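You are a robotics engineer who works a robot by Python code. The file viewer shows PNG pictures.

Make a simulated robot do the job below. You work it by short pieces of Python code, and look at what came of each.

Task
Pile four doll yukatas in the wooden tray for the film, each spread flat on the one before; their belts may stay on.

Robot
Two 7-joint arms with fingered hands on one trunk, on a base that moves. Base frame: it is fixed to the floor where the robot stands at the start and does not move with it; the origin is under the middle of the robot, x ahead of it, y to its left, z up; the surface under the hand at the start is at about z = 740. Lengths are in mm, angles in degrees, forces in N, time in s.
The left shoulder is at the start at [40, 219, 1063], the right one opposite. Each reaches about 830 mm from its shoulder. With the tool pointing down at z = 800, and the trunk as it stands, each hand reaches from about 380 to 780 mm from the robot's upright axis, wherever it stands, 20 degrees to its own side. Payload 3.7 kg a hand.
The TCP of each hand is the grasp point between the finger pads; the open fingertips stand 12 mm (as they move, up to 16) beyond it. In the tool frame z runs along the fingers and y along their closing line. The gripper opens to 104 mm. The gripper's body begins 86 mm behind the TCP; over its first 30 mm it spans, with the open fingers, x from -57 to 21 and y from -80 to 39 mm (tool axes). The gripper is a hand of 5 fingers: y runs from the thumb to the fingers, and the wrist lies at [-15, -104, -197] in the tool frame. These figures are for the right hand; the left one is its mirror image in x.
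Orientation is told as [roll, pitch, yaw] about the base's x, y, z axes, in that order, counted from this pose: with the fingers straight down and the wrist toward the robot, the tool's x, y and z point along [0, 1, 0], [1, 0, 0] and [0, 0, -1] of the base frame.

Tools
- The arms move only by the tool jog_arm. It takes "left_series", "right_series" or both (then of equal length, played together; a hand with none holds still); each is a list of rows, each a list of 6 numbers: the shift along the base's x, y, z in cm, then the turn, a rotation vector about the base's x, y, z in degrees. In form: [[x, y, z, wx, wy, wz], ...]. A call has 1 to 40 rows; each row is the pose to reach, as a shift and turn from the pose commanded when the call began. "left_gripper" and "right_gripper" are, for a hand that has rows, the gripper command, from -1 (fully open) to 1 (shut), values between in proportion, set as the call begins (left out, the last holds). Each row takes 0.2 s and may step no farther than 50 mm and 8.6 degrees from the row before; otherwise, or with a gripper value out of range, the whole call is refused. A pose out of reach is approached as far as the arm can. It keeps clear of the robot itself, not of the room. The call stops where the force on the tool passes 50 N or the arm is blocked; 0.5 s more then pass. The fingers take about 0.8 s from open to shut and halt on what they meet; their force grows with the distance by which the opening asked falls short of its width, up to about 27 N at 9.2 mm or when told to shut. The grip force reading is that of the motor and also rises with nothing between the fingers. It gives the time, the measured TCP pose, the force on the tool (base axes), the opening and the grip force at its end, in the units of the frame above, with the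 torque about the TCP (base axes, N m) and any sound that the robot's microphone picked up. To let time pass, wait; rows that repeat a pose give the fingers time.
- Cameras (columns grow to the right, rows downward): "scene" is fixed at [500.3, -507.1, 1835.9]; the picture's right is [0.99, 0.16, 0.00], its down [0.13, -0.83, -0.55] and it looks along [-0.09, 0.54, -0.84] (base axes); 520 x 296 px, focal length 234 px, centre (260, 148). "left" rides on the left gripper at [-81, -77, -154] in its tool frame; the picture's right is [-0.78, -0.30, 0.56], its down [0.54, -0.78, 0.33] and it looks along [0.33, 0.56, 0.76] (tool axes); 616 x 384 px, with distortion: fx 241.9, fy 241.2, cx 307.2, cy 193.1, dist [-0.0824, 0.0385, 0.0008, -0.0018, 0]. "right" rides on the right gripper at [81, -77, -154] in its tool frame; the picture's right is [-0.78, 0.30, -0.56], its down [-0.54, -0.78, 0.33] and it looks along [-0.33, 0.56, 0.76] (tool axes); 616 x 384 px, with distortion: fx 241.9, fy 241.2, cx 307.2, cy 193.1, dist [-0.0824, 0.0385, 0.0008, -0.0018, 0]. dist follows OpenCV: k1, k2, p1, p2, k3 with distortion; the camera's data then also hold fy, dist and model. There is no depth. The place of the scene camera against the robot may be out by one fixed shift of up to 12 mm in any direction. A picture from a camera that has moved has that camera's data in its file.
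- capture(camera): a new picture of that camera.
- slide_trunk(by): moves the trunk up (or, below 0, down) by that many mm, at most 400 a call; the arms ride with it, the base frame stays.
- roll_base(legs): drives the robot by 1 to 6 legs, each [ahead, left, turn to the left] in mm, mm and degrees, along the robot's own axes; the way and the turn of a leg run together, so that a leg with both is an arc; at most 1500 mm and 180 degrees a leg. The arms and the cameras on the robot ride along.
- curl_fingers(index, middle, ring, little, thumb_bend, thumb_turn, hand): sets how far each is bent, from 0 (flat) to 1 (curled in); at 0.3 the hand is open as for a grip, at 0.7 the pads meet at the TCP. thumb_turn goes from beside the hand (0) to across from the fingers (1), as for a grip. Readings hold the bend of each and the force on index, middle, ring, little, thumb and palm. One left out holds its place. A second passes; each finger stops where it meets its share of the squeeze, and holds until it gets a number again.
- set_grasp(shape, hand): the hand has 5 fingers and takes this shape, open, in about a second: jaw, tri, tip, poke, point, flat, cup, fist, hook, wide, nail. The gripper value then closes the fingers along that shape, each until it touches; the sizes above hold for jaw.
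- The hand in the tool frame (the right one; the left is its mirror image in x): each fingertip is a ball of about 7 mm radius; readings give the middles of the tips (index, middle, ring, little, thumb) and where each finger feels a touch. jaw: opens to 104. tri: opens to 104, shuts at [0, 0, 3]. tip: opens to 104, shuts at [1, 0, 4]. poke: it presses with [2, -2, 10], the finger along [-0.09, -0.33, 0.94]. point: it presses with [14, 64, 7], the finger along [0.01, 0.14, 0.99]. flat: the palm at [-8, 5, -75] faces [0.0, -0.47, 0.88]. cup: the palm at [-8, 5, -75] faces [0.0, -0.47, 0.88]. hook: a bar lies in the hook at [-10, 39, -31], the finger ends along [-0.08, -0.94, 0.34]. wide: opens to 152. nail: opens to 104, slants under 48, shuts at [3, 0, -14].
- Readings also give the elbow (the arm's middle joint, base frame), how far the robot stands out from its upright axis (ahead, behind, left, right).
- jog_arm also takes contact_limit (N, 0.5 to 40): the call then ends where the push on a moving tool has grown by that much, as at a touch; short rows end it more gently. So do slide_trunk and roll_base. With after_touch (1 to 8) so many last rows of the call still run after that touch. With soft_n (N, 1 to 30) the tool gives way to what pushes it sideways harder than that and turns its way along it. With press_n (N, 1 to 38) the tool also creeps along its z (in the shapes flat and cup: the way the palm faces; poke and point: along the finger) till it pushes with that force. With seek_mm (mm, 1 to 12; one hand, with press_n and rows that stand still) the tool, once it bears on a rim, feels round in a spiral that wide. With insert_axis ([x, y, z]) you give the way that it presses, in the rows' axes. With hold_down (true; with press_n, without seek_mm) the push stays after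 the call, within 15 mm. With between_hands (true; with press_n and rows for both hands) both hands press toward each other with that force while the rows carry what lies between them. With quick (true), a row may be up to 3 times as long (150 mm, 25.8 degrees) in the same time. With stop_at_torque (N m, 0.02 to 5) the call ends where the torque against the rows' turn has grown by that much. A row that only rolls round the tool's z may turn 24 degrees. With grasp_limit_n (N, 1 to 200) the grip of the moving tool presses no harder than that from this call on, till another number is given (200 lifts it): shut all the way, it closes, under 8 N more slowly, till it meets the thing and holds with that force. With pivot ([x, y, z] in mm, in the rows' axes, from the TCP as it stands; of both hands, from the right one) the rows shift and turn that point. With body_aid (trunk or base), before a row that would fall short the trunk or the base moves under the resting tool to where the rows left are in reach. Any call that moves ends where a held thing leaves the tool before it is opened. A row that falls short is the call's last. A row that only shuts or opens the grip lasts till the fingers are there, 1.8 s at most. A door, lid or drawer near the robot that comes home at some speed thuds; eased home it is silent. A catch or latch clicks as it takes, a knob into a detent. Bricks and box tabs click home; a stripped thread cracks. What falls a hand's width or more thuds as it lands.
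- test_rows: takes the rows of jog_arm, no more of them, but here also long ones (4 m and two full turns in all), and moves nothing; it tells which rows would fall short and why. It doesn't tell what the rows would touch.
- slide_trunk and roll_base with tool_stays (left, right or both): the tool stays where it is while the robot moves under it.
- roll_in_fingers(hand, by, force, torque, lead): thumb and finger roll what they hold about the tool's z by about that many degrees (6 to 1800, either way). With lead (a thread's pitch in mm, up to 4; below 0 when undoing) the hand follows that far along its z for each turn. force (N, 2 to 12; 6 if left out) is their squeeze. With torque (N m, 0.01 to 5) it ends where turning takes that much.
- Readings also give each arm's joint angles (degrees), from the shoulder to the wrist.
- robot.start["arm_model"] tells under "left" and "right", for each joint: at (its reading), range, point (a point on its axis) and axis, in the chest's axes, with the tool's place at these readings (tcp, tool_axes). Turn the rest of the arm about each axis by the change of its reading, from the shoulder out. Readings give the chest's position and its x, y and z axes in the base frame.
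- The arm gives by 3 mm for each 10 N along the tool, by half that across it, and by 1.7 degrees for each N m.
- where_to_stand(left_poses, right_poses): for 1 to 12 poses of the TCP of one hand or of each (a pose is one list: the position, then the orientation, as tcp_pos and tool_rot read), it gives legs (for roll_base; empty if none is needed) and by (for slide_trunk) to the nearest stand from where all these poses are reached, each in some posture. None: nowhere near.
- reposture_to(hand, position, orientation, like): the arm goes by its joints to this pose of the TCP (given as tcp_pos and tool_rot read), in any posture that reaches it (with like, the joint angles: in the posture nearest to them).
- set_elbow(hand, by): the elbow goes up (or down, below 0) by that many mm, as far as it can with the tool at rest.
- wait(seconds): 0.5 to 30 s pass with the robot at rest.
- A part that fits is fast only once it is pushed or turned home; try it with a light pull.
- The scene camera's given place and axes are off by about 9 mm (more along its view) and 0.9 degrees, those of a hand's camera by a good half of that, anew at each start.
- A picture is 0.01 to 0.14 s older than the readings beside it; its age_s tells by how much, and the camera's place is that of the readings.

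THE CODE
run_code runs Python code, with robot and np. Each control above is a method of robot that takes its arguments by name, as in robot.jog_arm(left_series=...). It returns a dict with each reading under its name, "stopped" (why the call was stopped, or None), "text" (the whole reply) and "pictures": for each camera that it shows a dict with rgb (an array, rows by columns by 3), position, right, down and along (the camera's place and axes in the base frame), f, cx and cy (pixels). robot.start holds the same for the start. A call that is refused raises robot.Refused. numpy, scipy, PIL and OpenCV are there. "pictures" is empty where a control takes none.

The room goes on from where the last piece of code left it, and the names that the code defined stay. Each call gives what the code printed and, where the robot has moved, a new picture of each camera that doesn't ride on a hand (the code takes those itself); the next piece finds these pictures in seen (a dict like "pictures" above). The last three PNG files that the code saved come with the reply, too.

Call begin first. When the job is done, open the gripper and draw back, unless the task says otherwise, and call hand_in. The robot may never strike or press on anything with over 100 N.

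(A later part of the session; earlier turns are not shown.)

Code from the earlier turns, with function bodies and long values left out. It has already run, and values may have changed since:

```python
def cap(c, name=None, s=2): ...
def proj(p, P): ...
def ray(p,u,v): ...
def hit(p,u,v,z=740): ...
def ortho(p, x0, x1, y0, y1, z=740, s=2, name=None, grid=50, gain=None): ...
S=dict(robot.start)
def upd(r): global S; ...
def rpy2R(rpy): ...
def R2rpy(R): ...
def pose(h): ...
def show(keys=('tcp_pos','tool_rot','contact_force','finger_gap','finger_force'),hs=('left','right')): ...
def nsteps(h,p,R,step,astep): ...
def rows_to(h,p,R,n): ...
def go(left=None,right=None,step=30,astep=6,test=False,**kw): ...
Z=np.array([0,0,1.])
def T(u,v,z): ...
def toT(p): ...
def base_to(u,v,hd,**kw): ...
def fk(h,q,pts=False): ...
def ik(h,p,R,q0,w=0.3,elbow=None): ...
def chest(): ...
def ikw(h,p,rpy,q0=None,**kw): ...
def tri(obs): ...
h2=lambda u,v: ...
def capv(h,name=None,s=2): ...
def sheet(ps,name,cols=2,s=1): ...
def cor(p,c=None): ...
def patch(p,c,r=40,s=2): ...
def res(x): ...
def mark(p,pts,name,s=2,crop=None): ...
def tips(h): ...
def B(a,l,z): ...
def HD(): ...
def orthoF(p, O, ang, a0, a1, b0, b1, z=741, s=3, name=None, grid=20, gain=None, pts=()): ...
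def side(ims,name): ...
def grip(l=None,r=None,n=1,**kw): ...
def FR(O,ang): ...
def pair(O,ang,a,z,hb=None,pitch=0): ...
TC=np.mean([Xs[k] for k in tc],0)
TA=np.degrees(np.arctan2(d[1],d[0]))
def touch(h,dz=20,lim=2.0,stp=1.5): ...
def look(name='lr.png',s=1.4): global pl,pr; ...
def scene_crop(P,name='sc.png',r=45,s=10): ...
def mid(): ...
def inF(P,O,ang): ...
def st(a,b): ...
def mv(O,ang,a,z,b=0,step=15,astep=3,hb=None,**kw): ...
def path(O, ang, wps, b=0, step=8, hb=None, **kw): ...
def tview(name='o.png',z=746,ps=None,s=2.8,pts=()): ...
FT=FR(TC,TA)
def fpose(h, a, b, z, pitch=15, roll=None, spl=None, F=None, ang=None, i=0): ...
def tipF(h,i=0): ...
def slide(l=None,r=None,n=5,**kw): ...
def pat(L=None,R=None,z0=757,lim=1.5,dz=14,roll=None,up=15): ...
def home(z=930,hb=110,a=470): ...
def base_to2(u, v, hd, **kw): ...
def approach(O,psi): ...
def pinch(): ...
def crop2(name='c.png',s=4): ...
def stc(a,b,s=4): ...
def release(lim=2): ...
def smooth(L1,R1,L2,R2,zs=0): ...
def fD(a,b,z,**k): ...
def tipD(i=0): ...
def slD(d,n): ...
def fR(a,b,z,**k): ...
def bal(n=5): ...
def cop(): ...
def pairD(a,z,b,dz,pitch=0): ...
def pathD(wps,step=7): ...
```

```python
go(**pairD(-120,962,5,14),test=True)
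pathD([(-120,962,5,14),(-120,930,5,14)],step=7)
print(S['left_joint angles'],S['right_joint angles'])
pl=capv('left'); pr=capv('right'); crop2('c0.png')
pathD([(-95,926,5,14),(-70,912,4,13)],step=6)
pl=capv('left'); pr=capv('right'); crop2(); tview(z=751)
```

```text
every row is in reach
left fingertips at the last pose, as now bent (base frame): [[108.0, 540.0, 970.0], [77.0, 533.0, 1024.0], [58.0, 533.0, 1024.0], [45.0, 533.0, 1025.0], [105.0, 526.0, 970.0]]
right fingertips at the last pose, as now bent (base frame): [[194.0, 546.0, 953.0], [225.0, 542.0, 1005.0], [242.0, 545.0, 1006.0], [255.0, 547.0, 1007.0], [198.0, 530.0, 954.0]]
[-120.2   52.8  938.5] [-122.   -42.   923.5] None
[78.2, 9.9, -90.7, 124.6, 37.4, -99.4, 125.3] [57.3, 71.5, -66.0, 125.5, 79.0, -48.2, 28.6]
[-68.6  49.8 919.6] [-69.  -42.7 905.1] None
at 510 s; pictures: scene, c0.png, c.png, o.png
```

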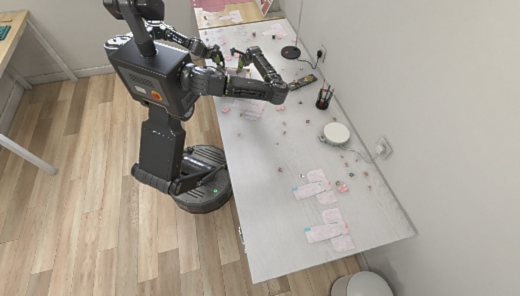

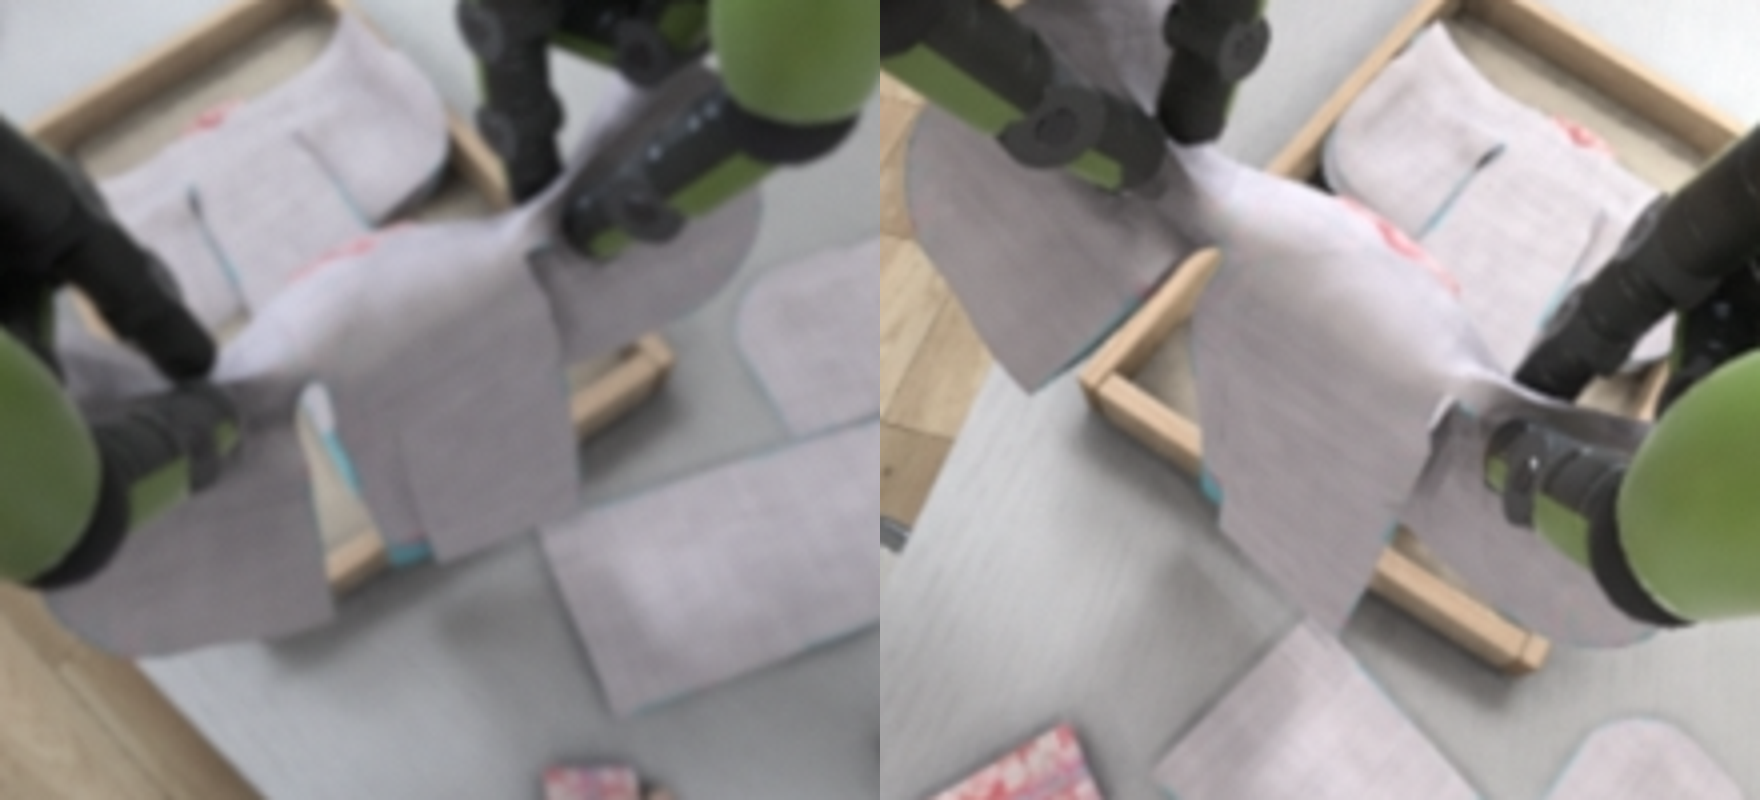

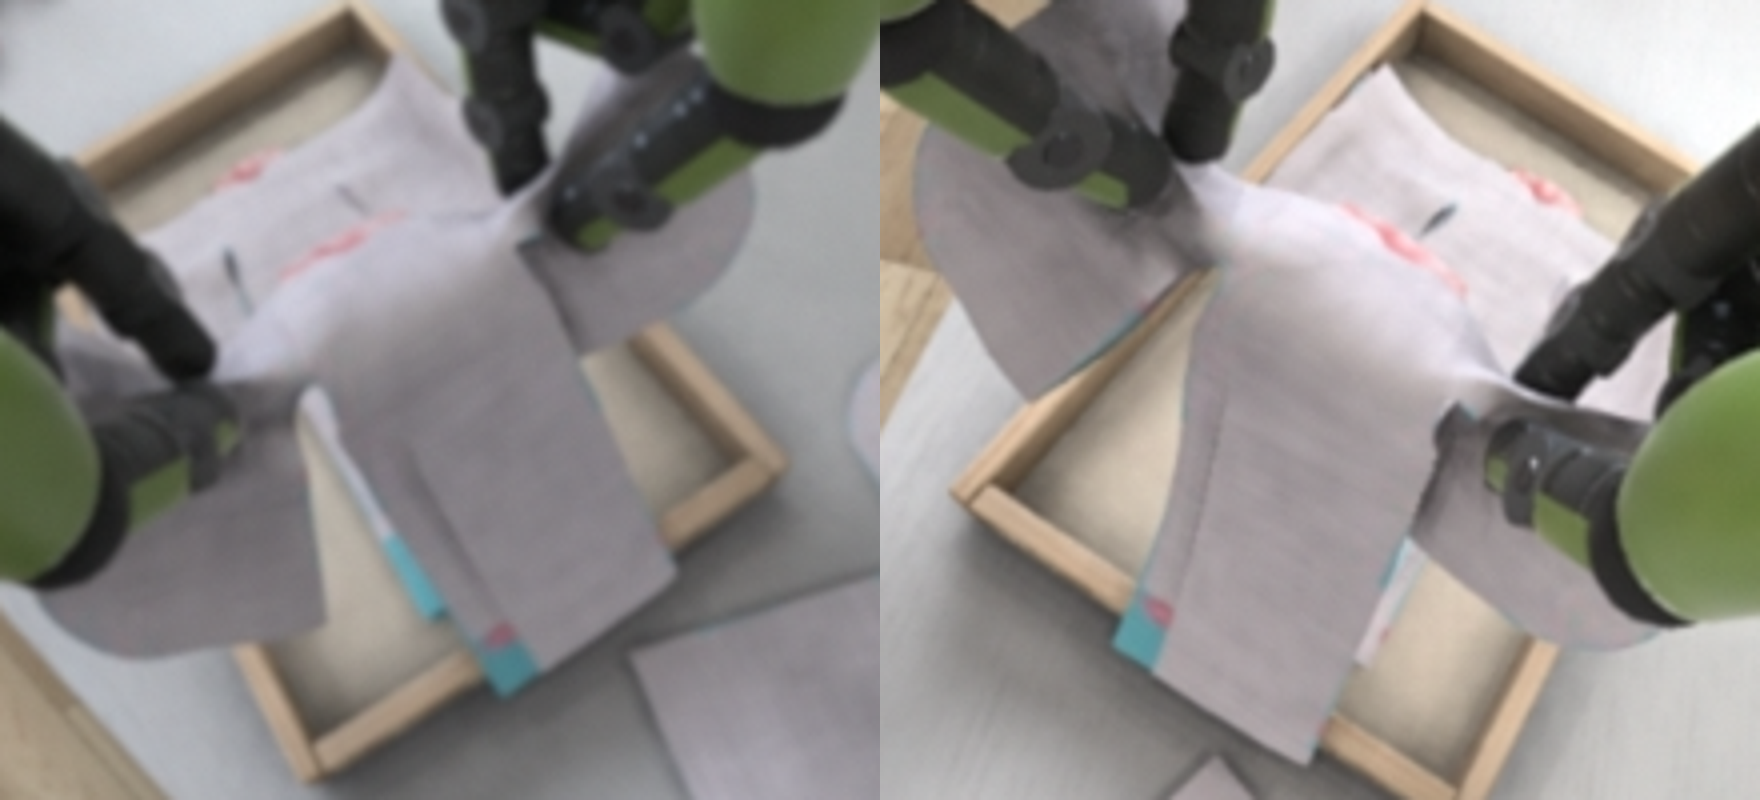

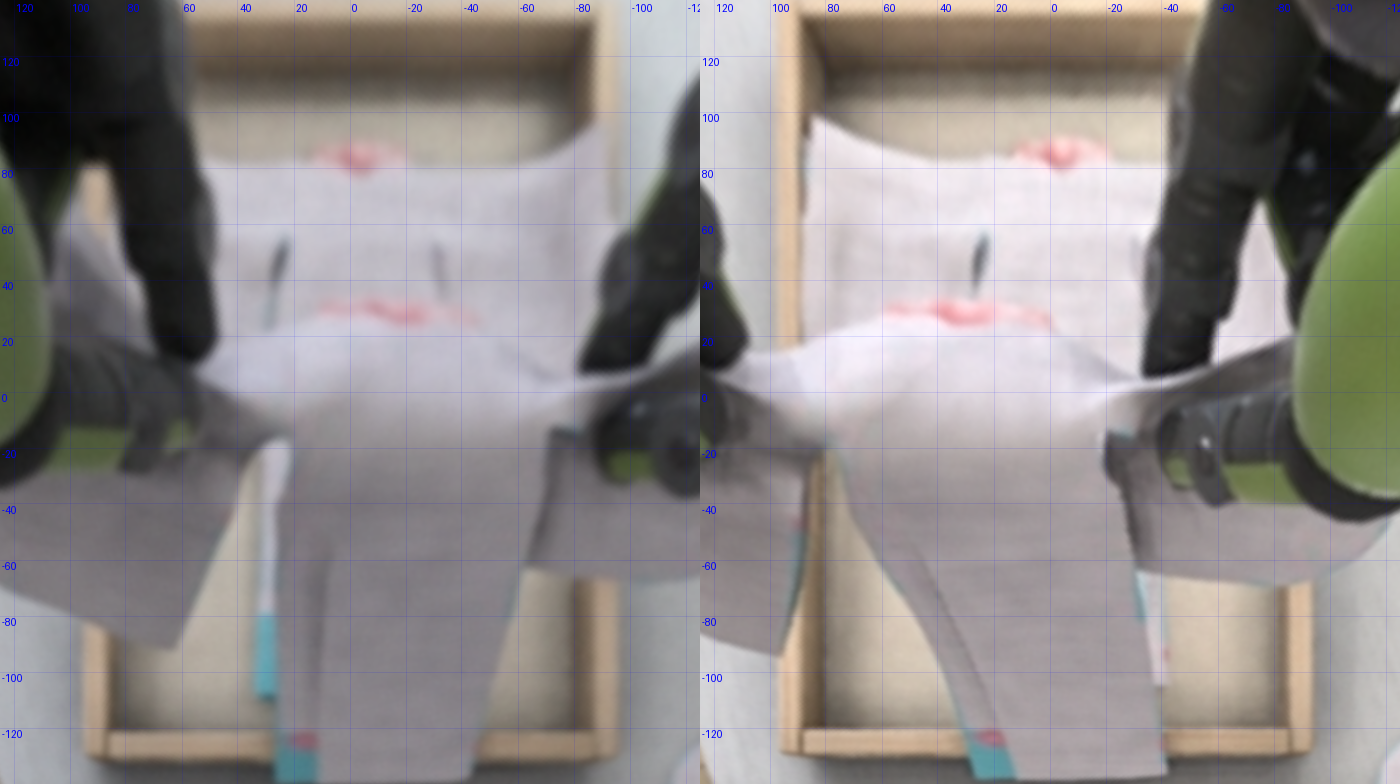

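```python
pathD([(-35,882,3,12),(-5,850,2,10),(18,824,1,8)],step=7)
pl=capv('left'); pr=capv('right'); crop2(); tview(z=751)
```

```text
[ 19.9  49.7 829.1] [ 17.5 -45.4 821.3] None
at 515 s; pictures: scene, c.png, o.png
```

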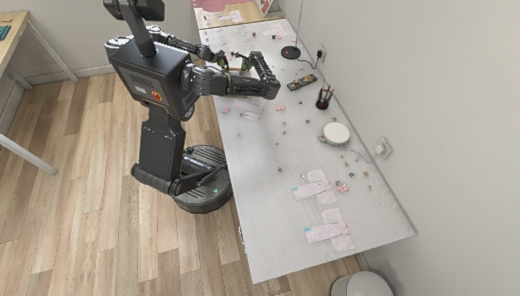

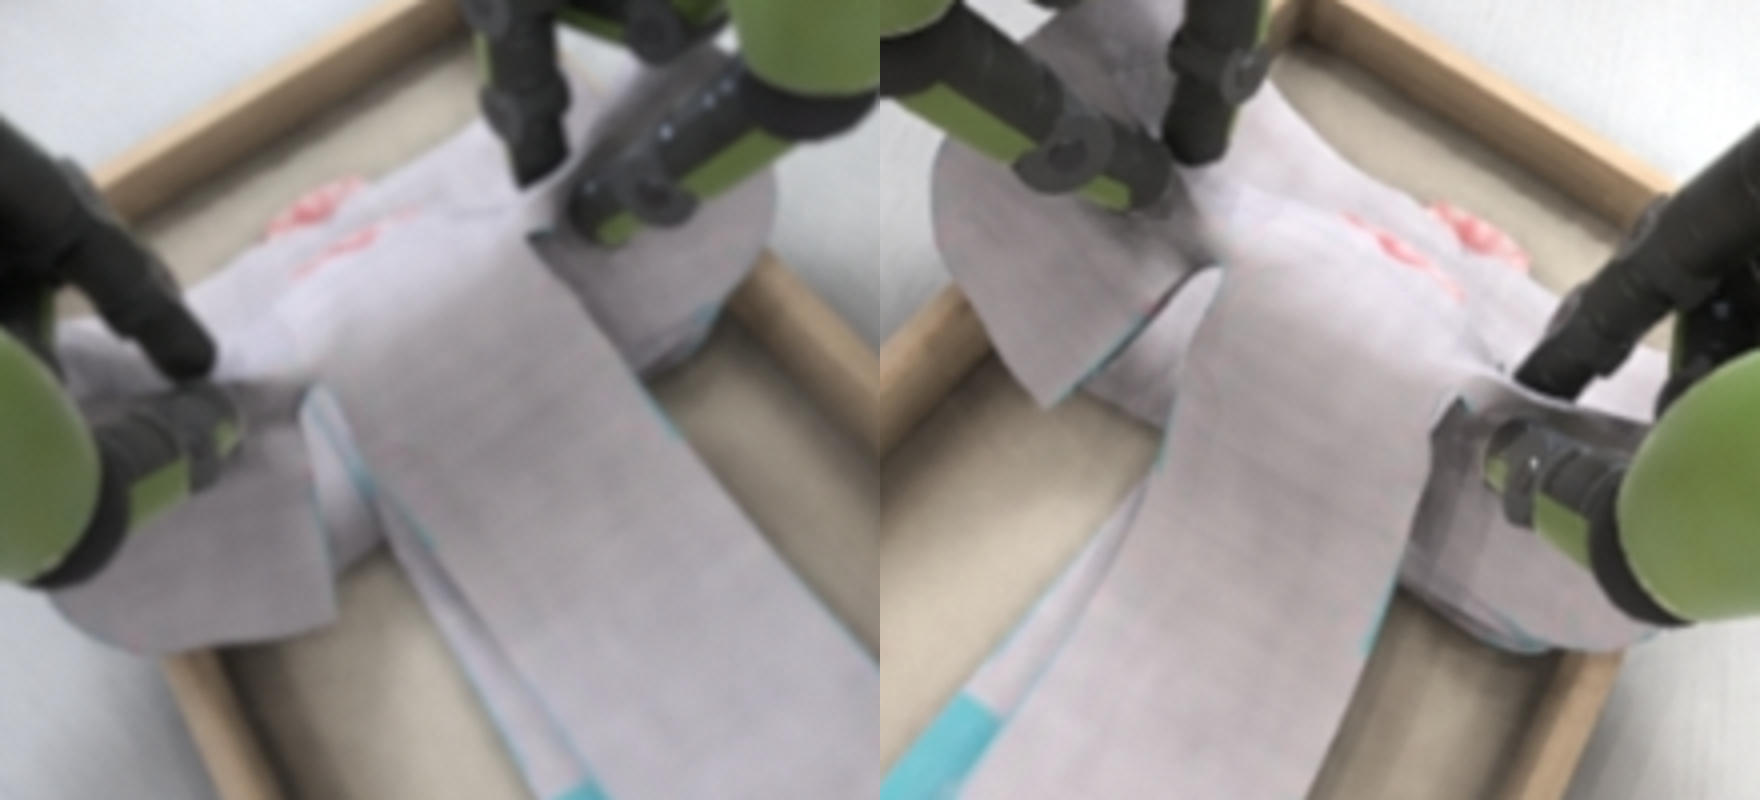

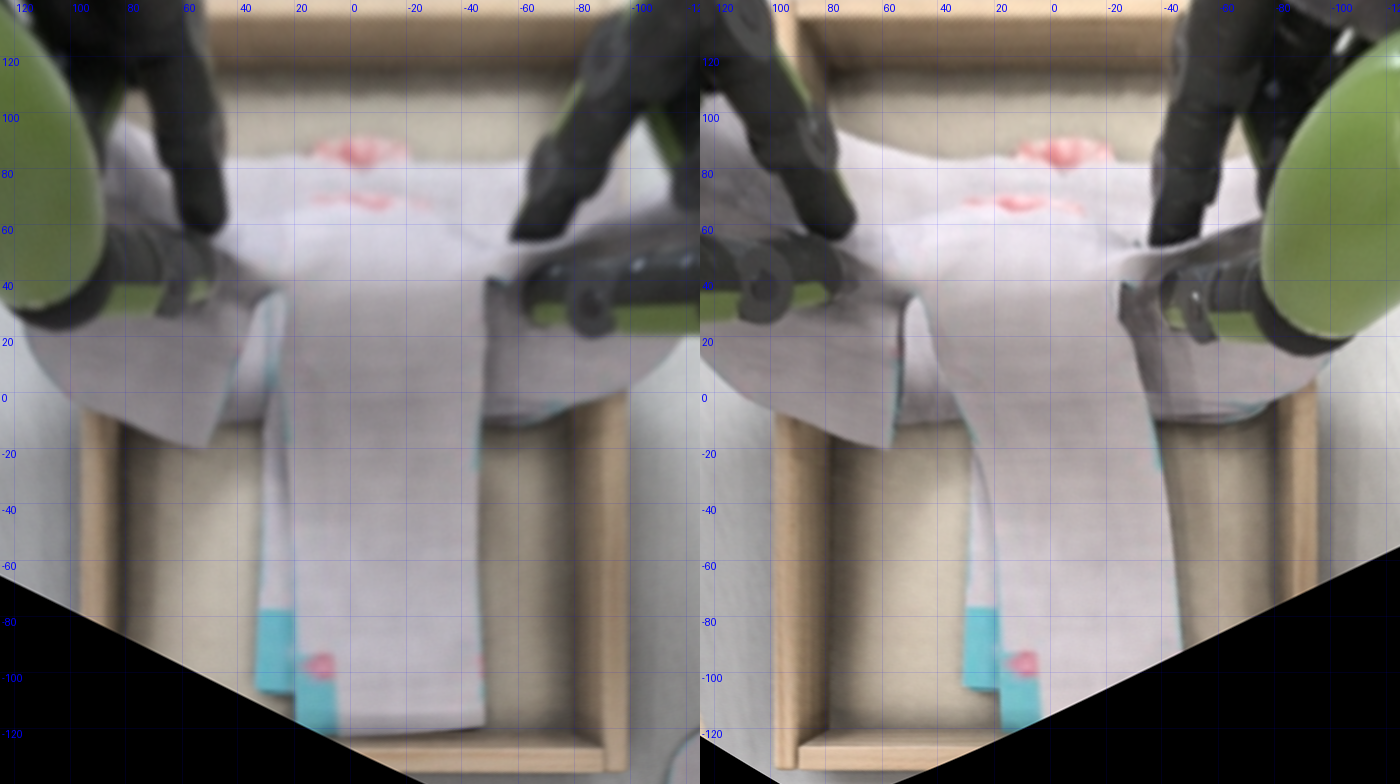

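```python
def pairE(a,z,b,dz,da,pitch=0):
    P=pairD(a,z,b,dz,pitch); A=FT(1,0,0)-FT(0,0,0)
    return dict(left=(P['left'][0]+A*da/2,P['left'][1]),right=(P['right'][0]-A*da/2,P['right'][1]))
def goE(*w,pitch=0,step=5):
    r=go(**pairE(*w,pitch=pitch),step=step,astep=3); print(inF(pose('left')[0],TC,TA),inF(pose('right')[0],TC,TA),r['stopped'])
goE(32,816,5,8,10)
goE(46,800,4,5,11)
pl=capv('left'); pr=capv('right'); crop2(); tview(z=751)
```

```text
[ 35.6  51.  818.2] [ 26.4 -41.  811.9] None
!! right err [0.8 3.5 0.4] None
[ 52.2  50.6 802.7] [ 43.9 -44.1 797.9] None
at 517 s; pictures: scene, c.png, o.png
```

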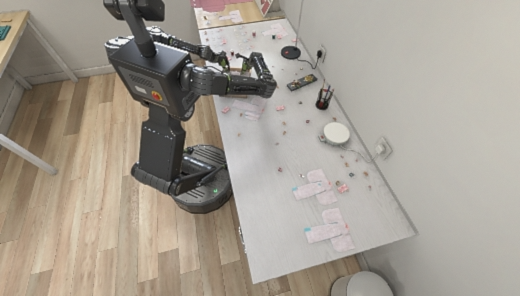

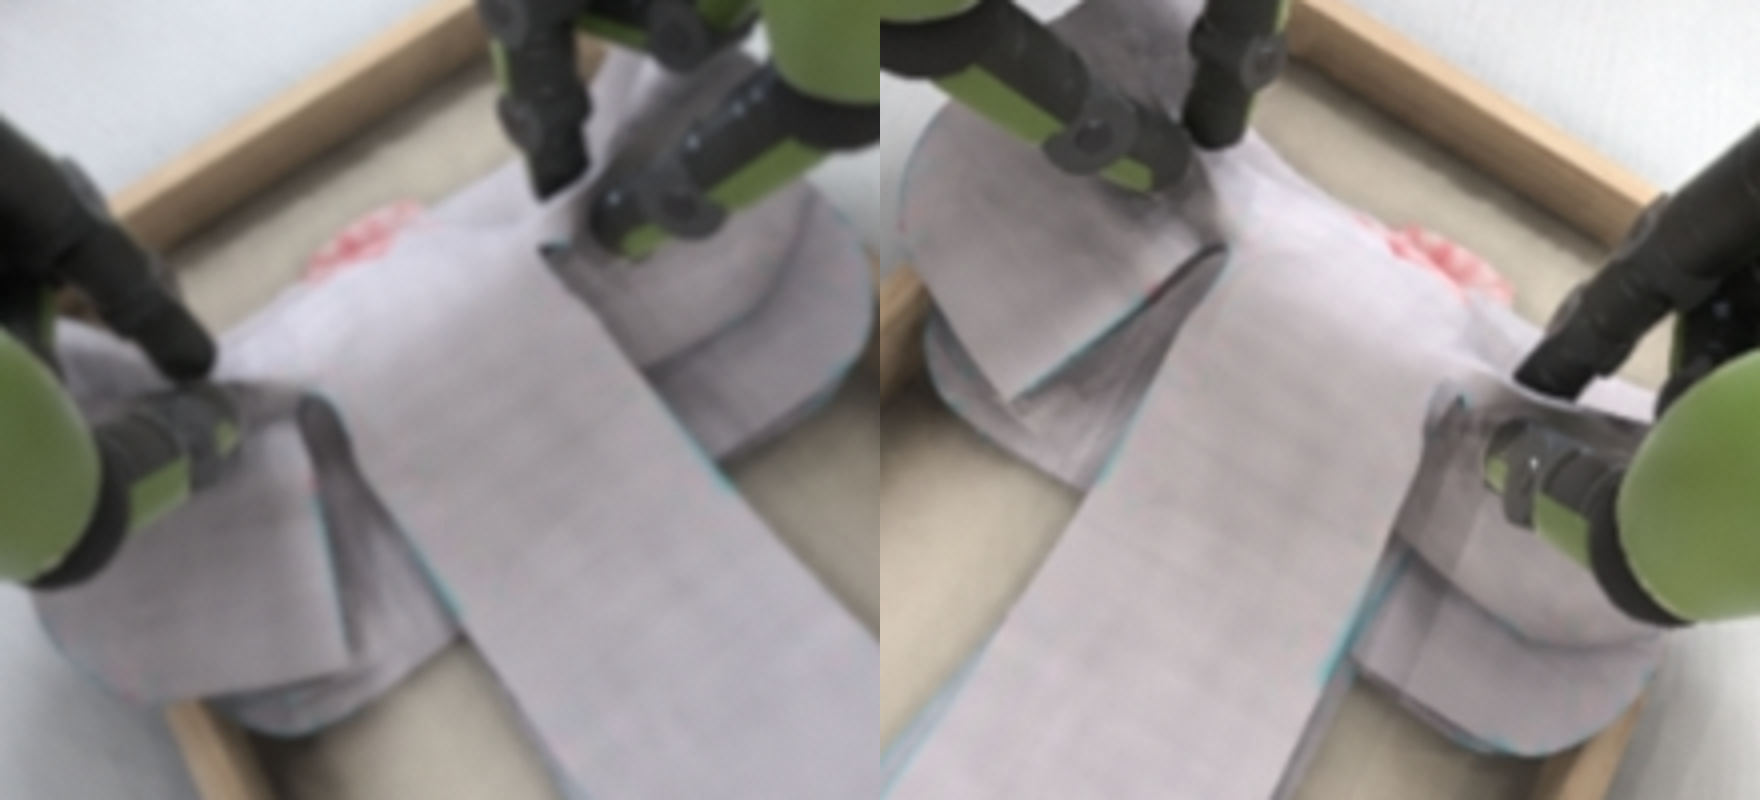

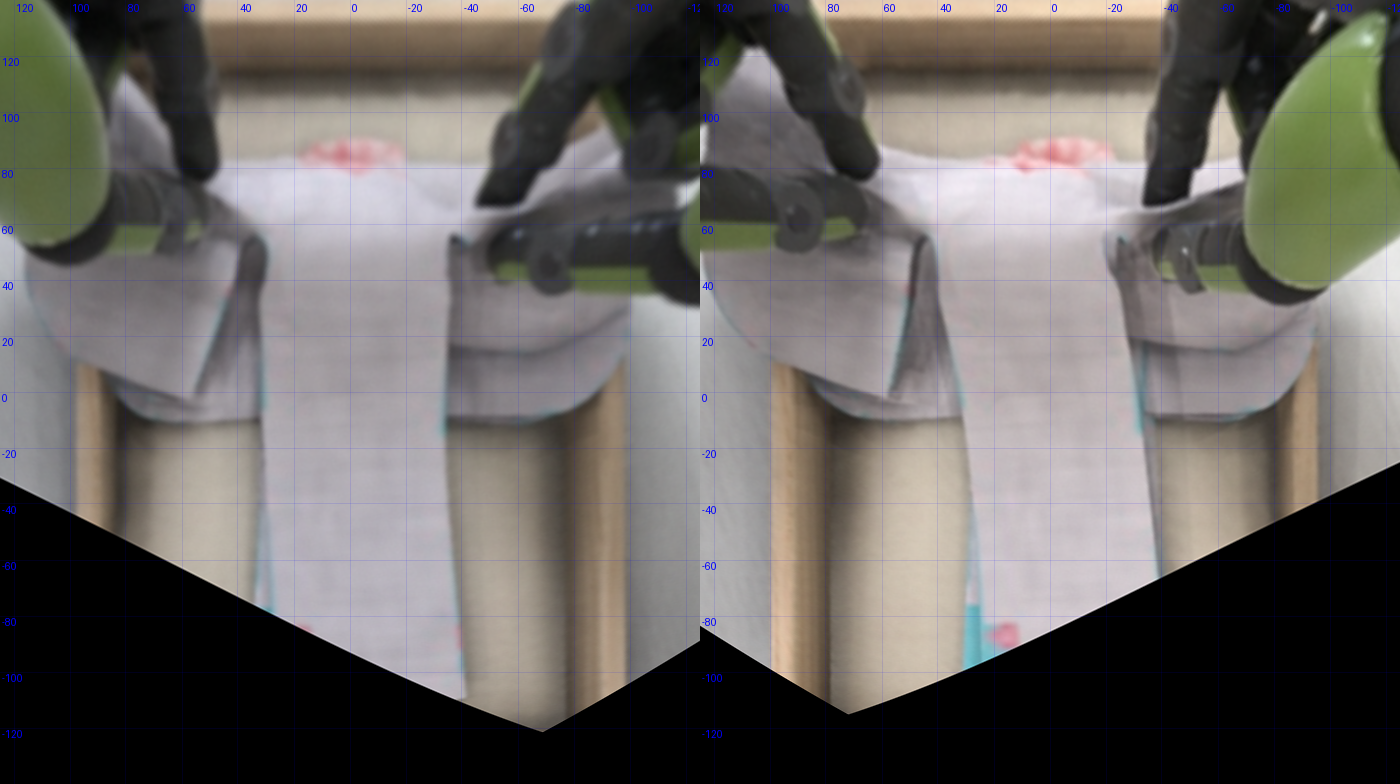

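```python
look()
```

```text
at 517 s; pictures: lr.png
```

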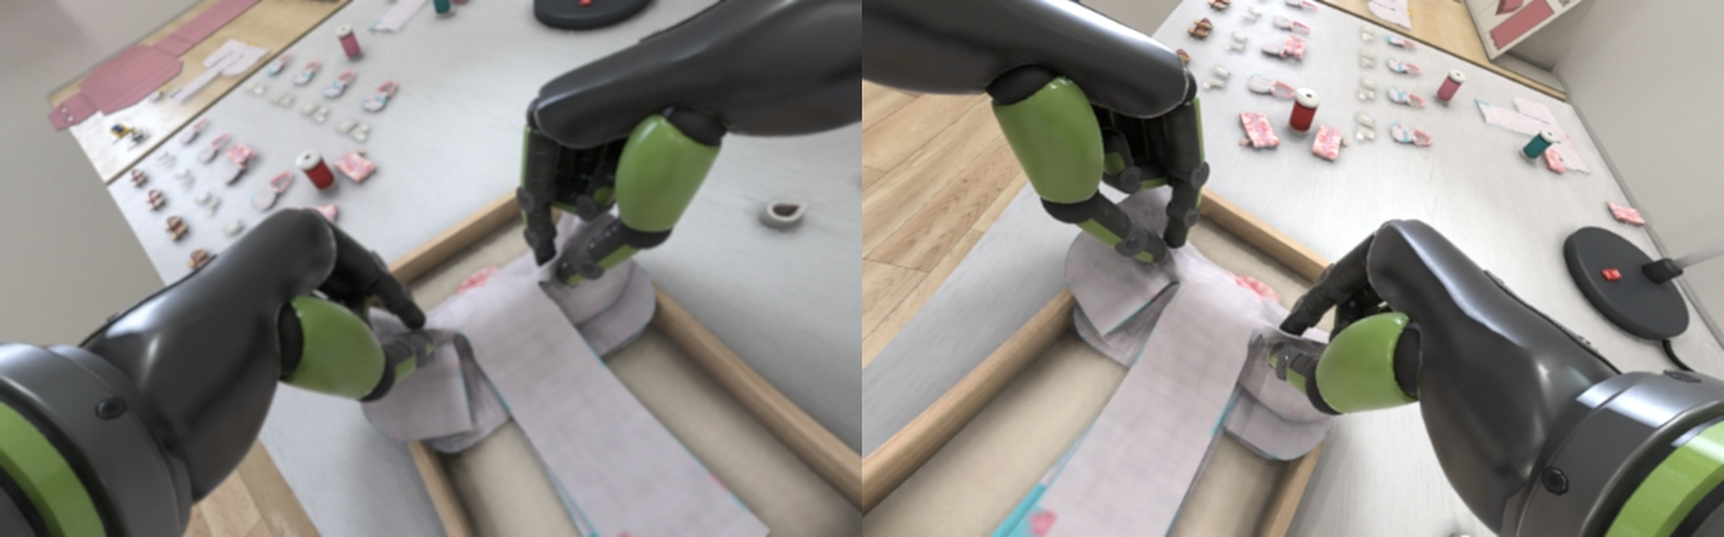

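```python
goE(57,786,1,2,9)
look()
crop2()
```

```text
!! right err [-0.3 -2.4 -1.9] None
[ 60.4  48.3 786.1] [ 50.1 -45.5 783.1] None
at 519 s; pictures: scene, lr.png, c.png
```

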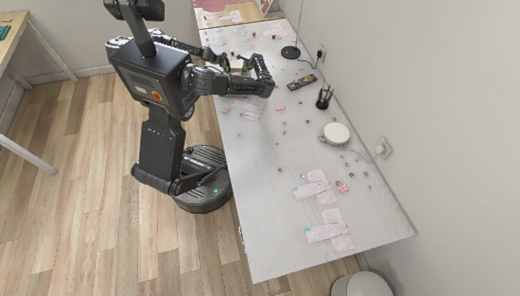

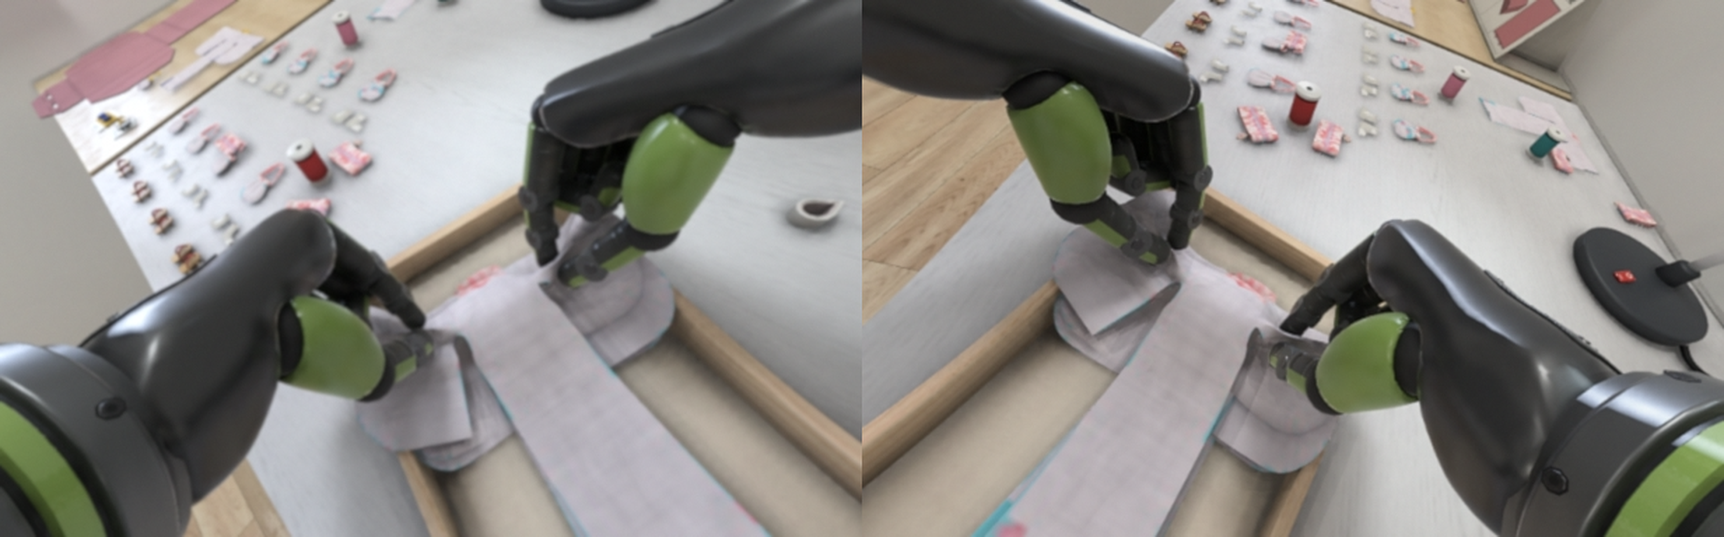

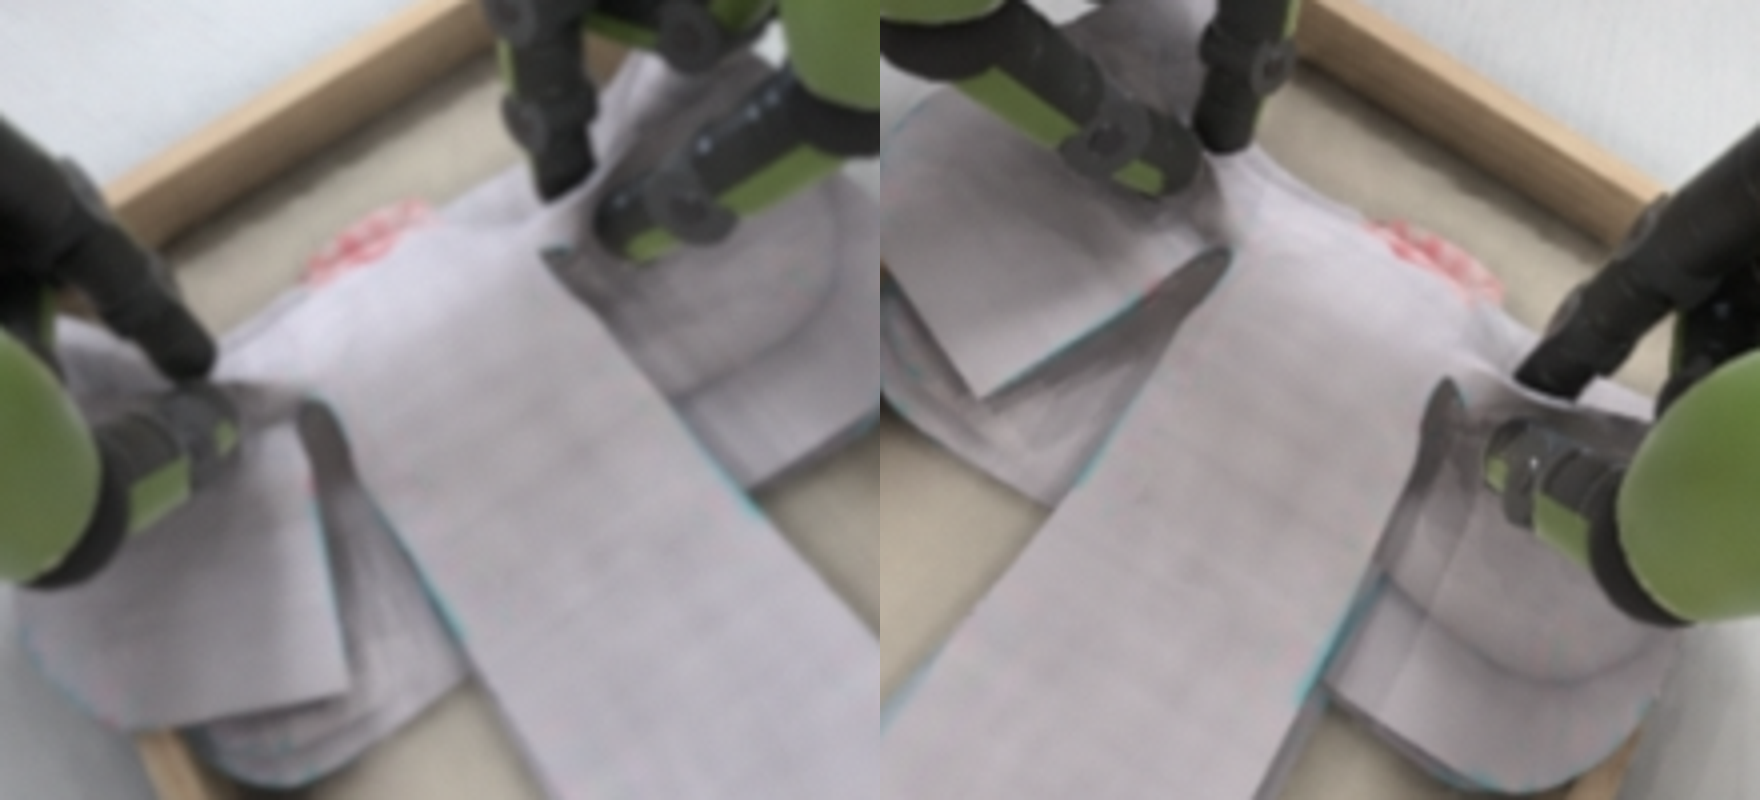

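```python
print('armpit L',stc((310,400),(1225,252)))
print('armpit R',stc((545,252),(1448,380)))
print('L sleeve inner corner',stc((350,688),(985,397)))
print('pile L sleeve inner corner',stc((468,678),(1052,505)))
print('pile R sleeve inner corner',stc((748,492),(1328,682)))
print('D R sleeve inner corner',stc((680,400),(1385,578)))
print('collar L',stc((308,270),(1368,225)))
print('collar R',stc((430,205),(1500,295)))
tview(z=752)
```

```text
armpit L (array([ 50.1,  31.9, 769.2]), [0.0, 0.0])
armpit R (array([ 45.8, -23.2, 783.9]), [0.7, 0.7])
L sleeve inner corner (array([  1.3,  54.8, 752.5]), [1.2, 1.2])
pile L sleeve inner corner (array([ -7.3,  33.4, 739.4]), [1.6, 1.6])
pile R sleeve inner corner (array([ -7.4, -34.4, 750.5]), [1.6, 1.6])
D R sleeve inner corner (array([ 13.1, -33.1, 759.1]), [1.4, 1.4])
collar L (array([ 83.5,  15.3, 753.8]), [1.3, 1.3])
collar R (array([ 86.7, -20.4, 748.4]), [1.0, 1.0])
at 519 s; pictures: o.png
```

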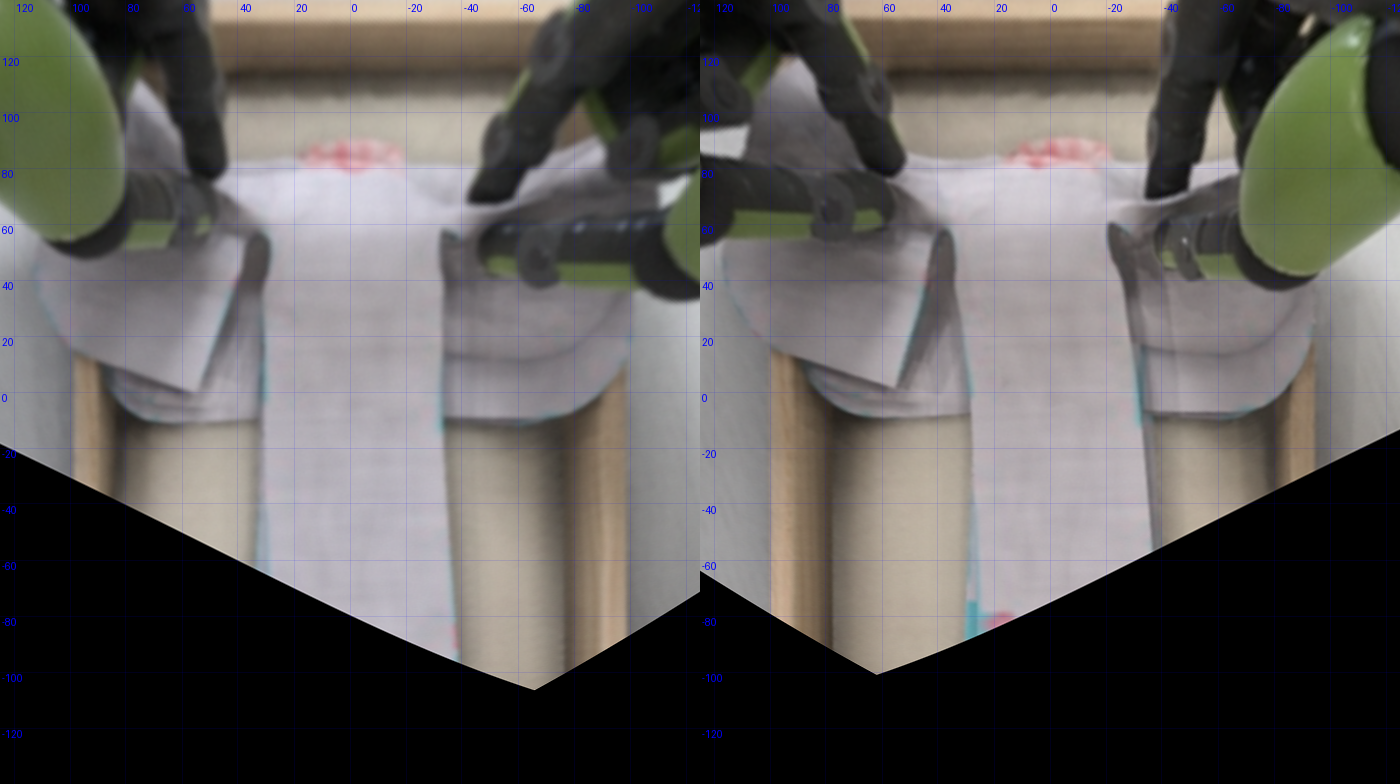

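```python
goE(58,785,0,0,8,pitch=-22)
look()
crop2()
```

```text
[ 61.2  46.3 786. ] [ 53.8 -47.8 783.9] None
at 521 s; pictures: scene, lr.png, c.png
```

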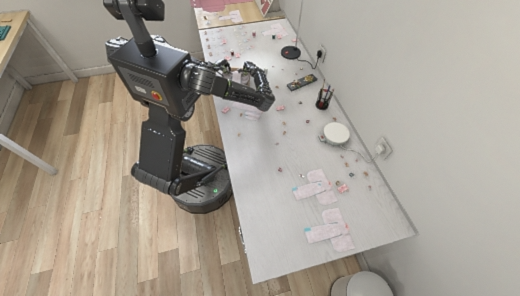

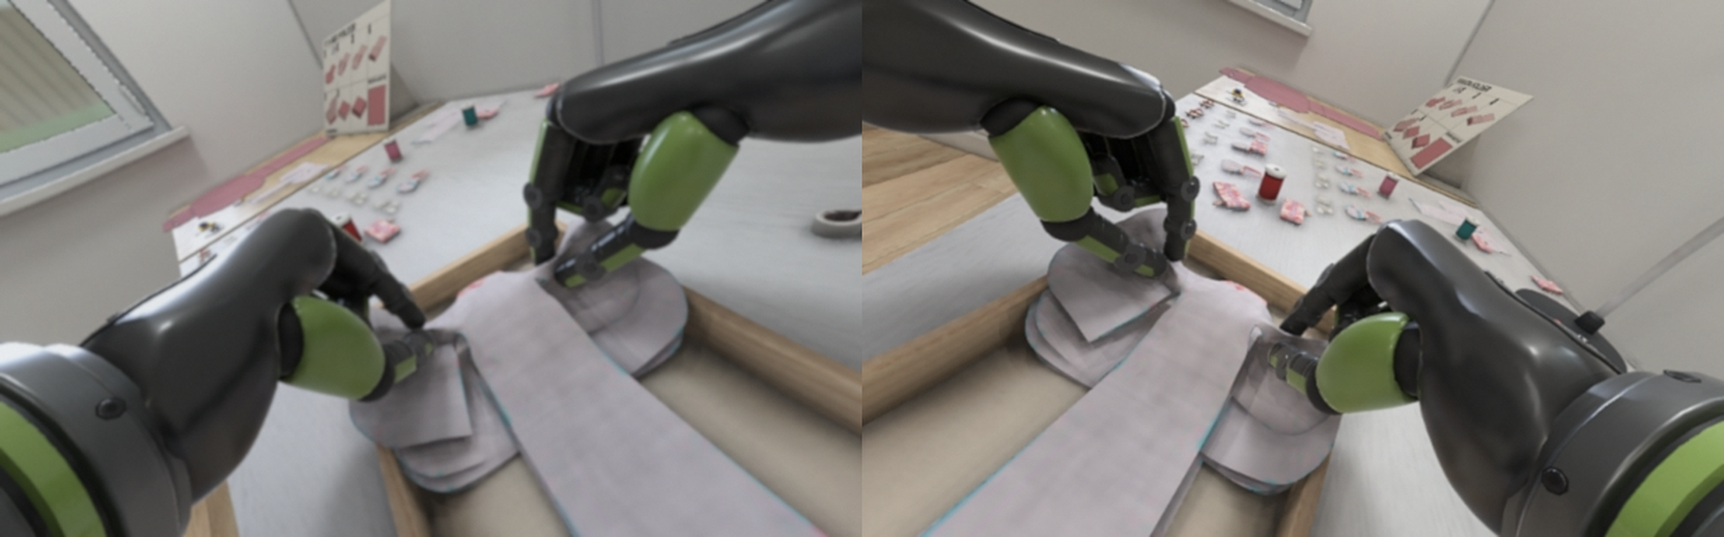

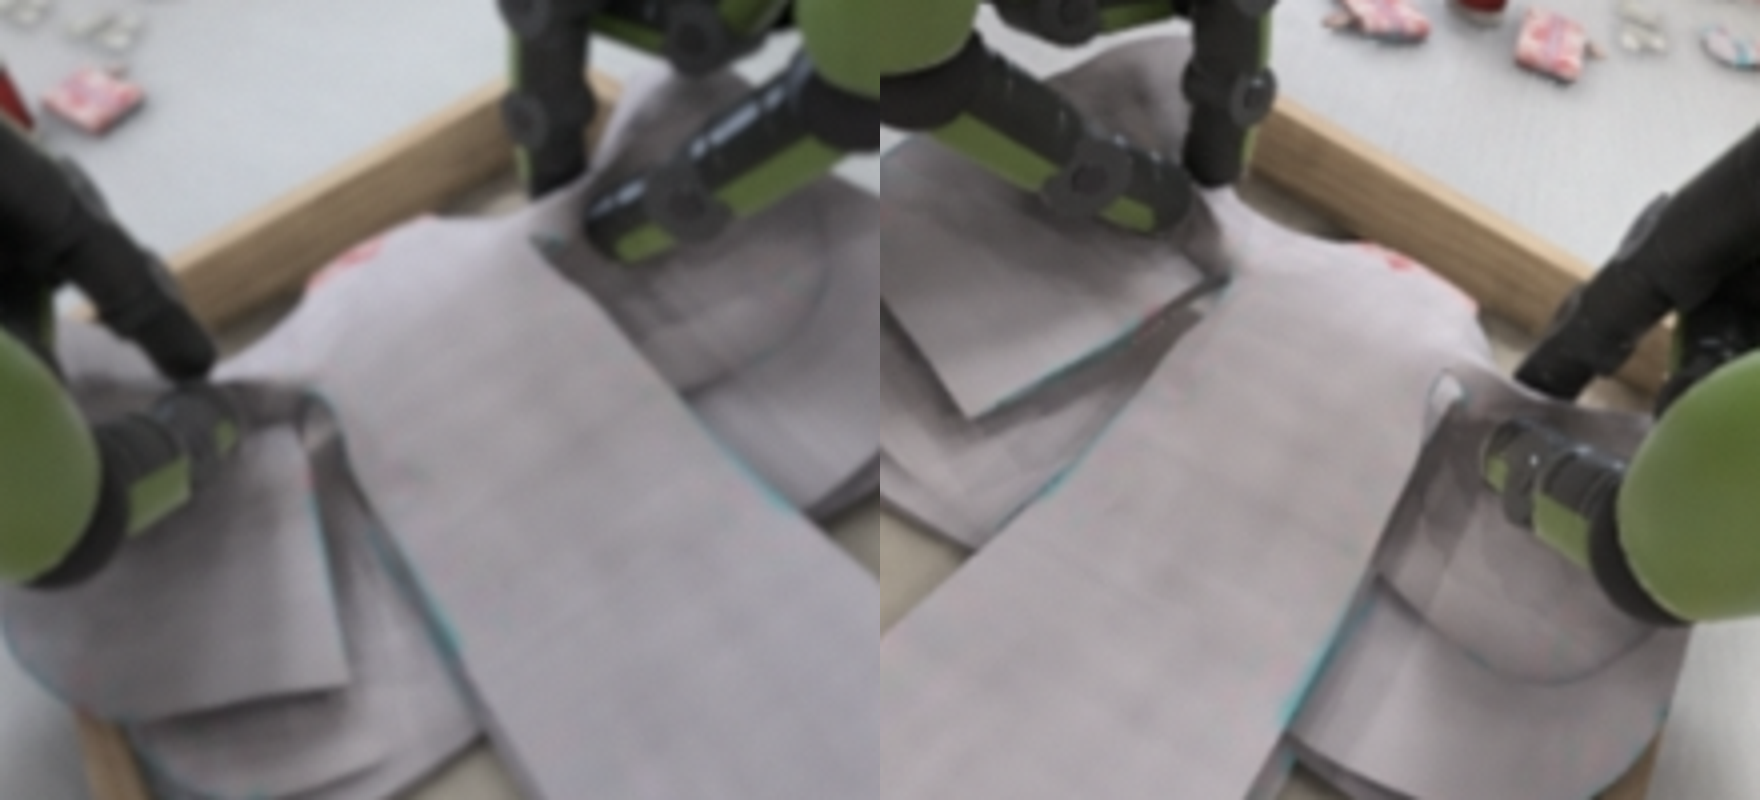

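```python
print('D collar L',stc((308,285),(1355,243)))
print('D collar R',stc((430,215),(1476,308)))
goE(57,772,0,0,7,pitch=-22,step=4)
look()
crop2()
print('F',S['left_contact_force'],S['right_contact_force'])
```

```text
D collar L (array([ 84.1,  12.4, 773.4]), [0.8, 0.8])
D collar R (array([ 81.6, -20.2, 776.3]), [1.0, 1.0])
[ 61.4  45.9 772.1] [ 54.8 -47.1 773.4] None
F [0.2, 0.1, 0.7] [-0.3, -0.1, 0.1]
at 522 s; pictures: scene, lr.png, c.png
```

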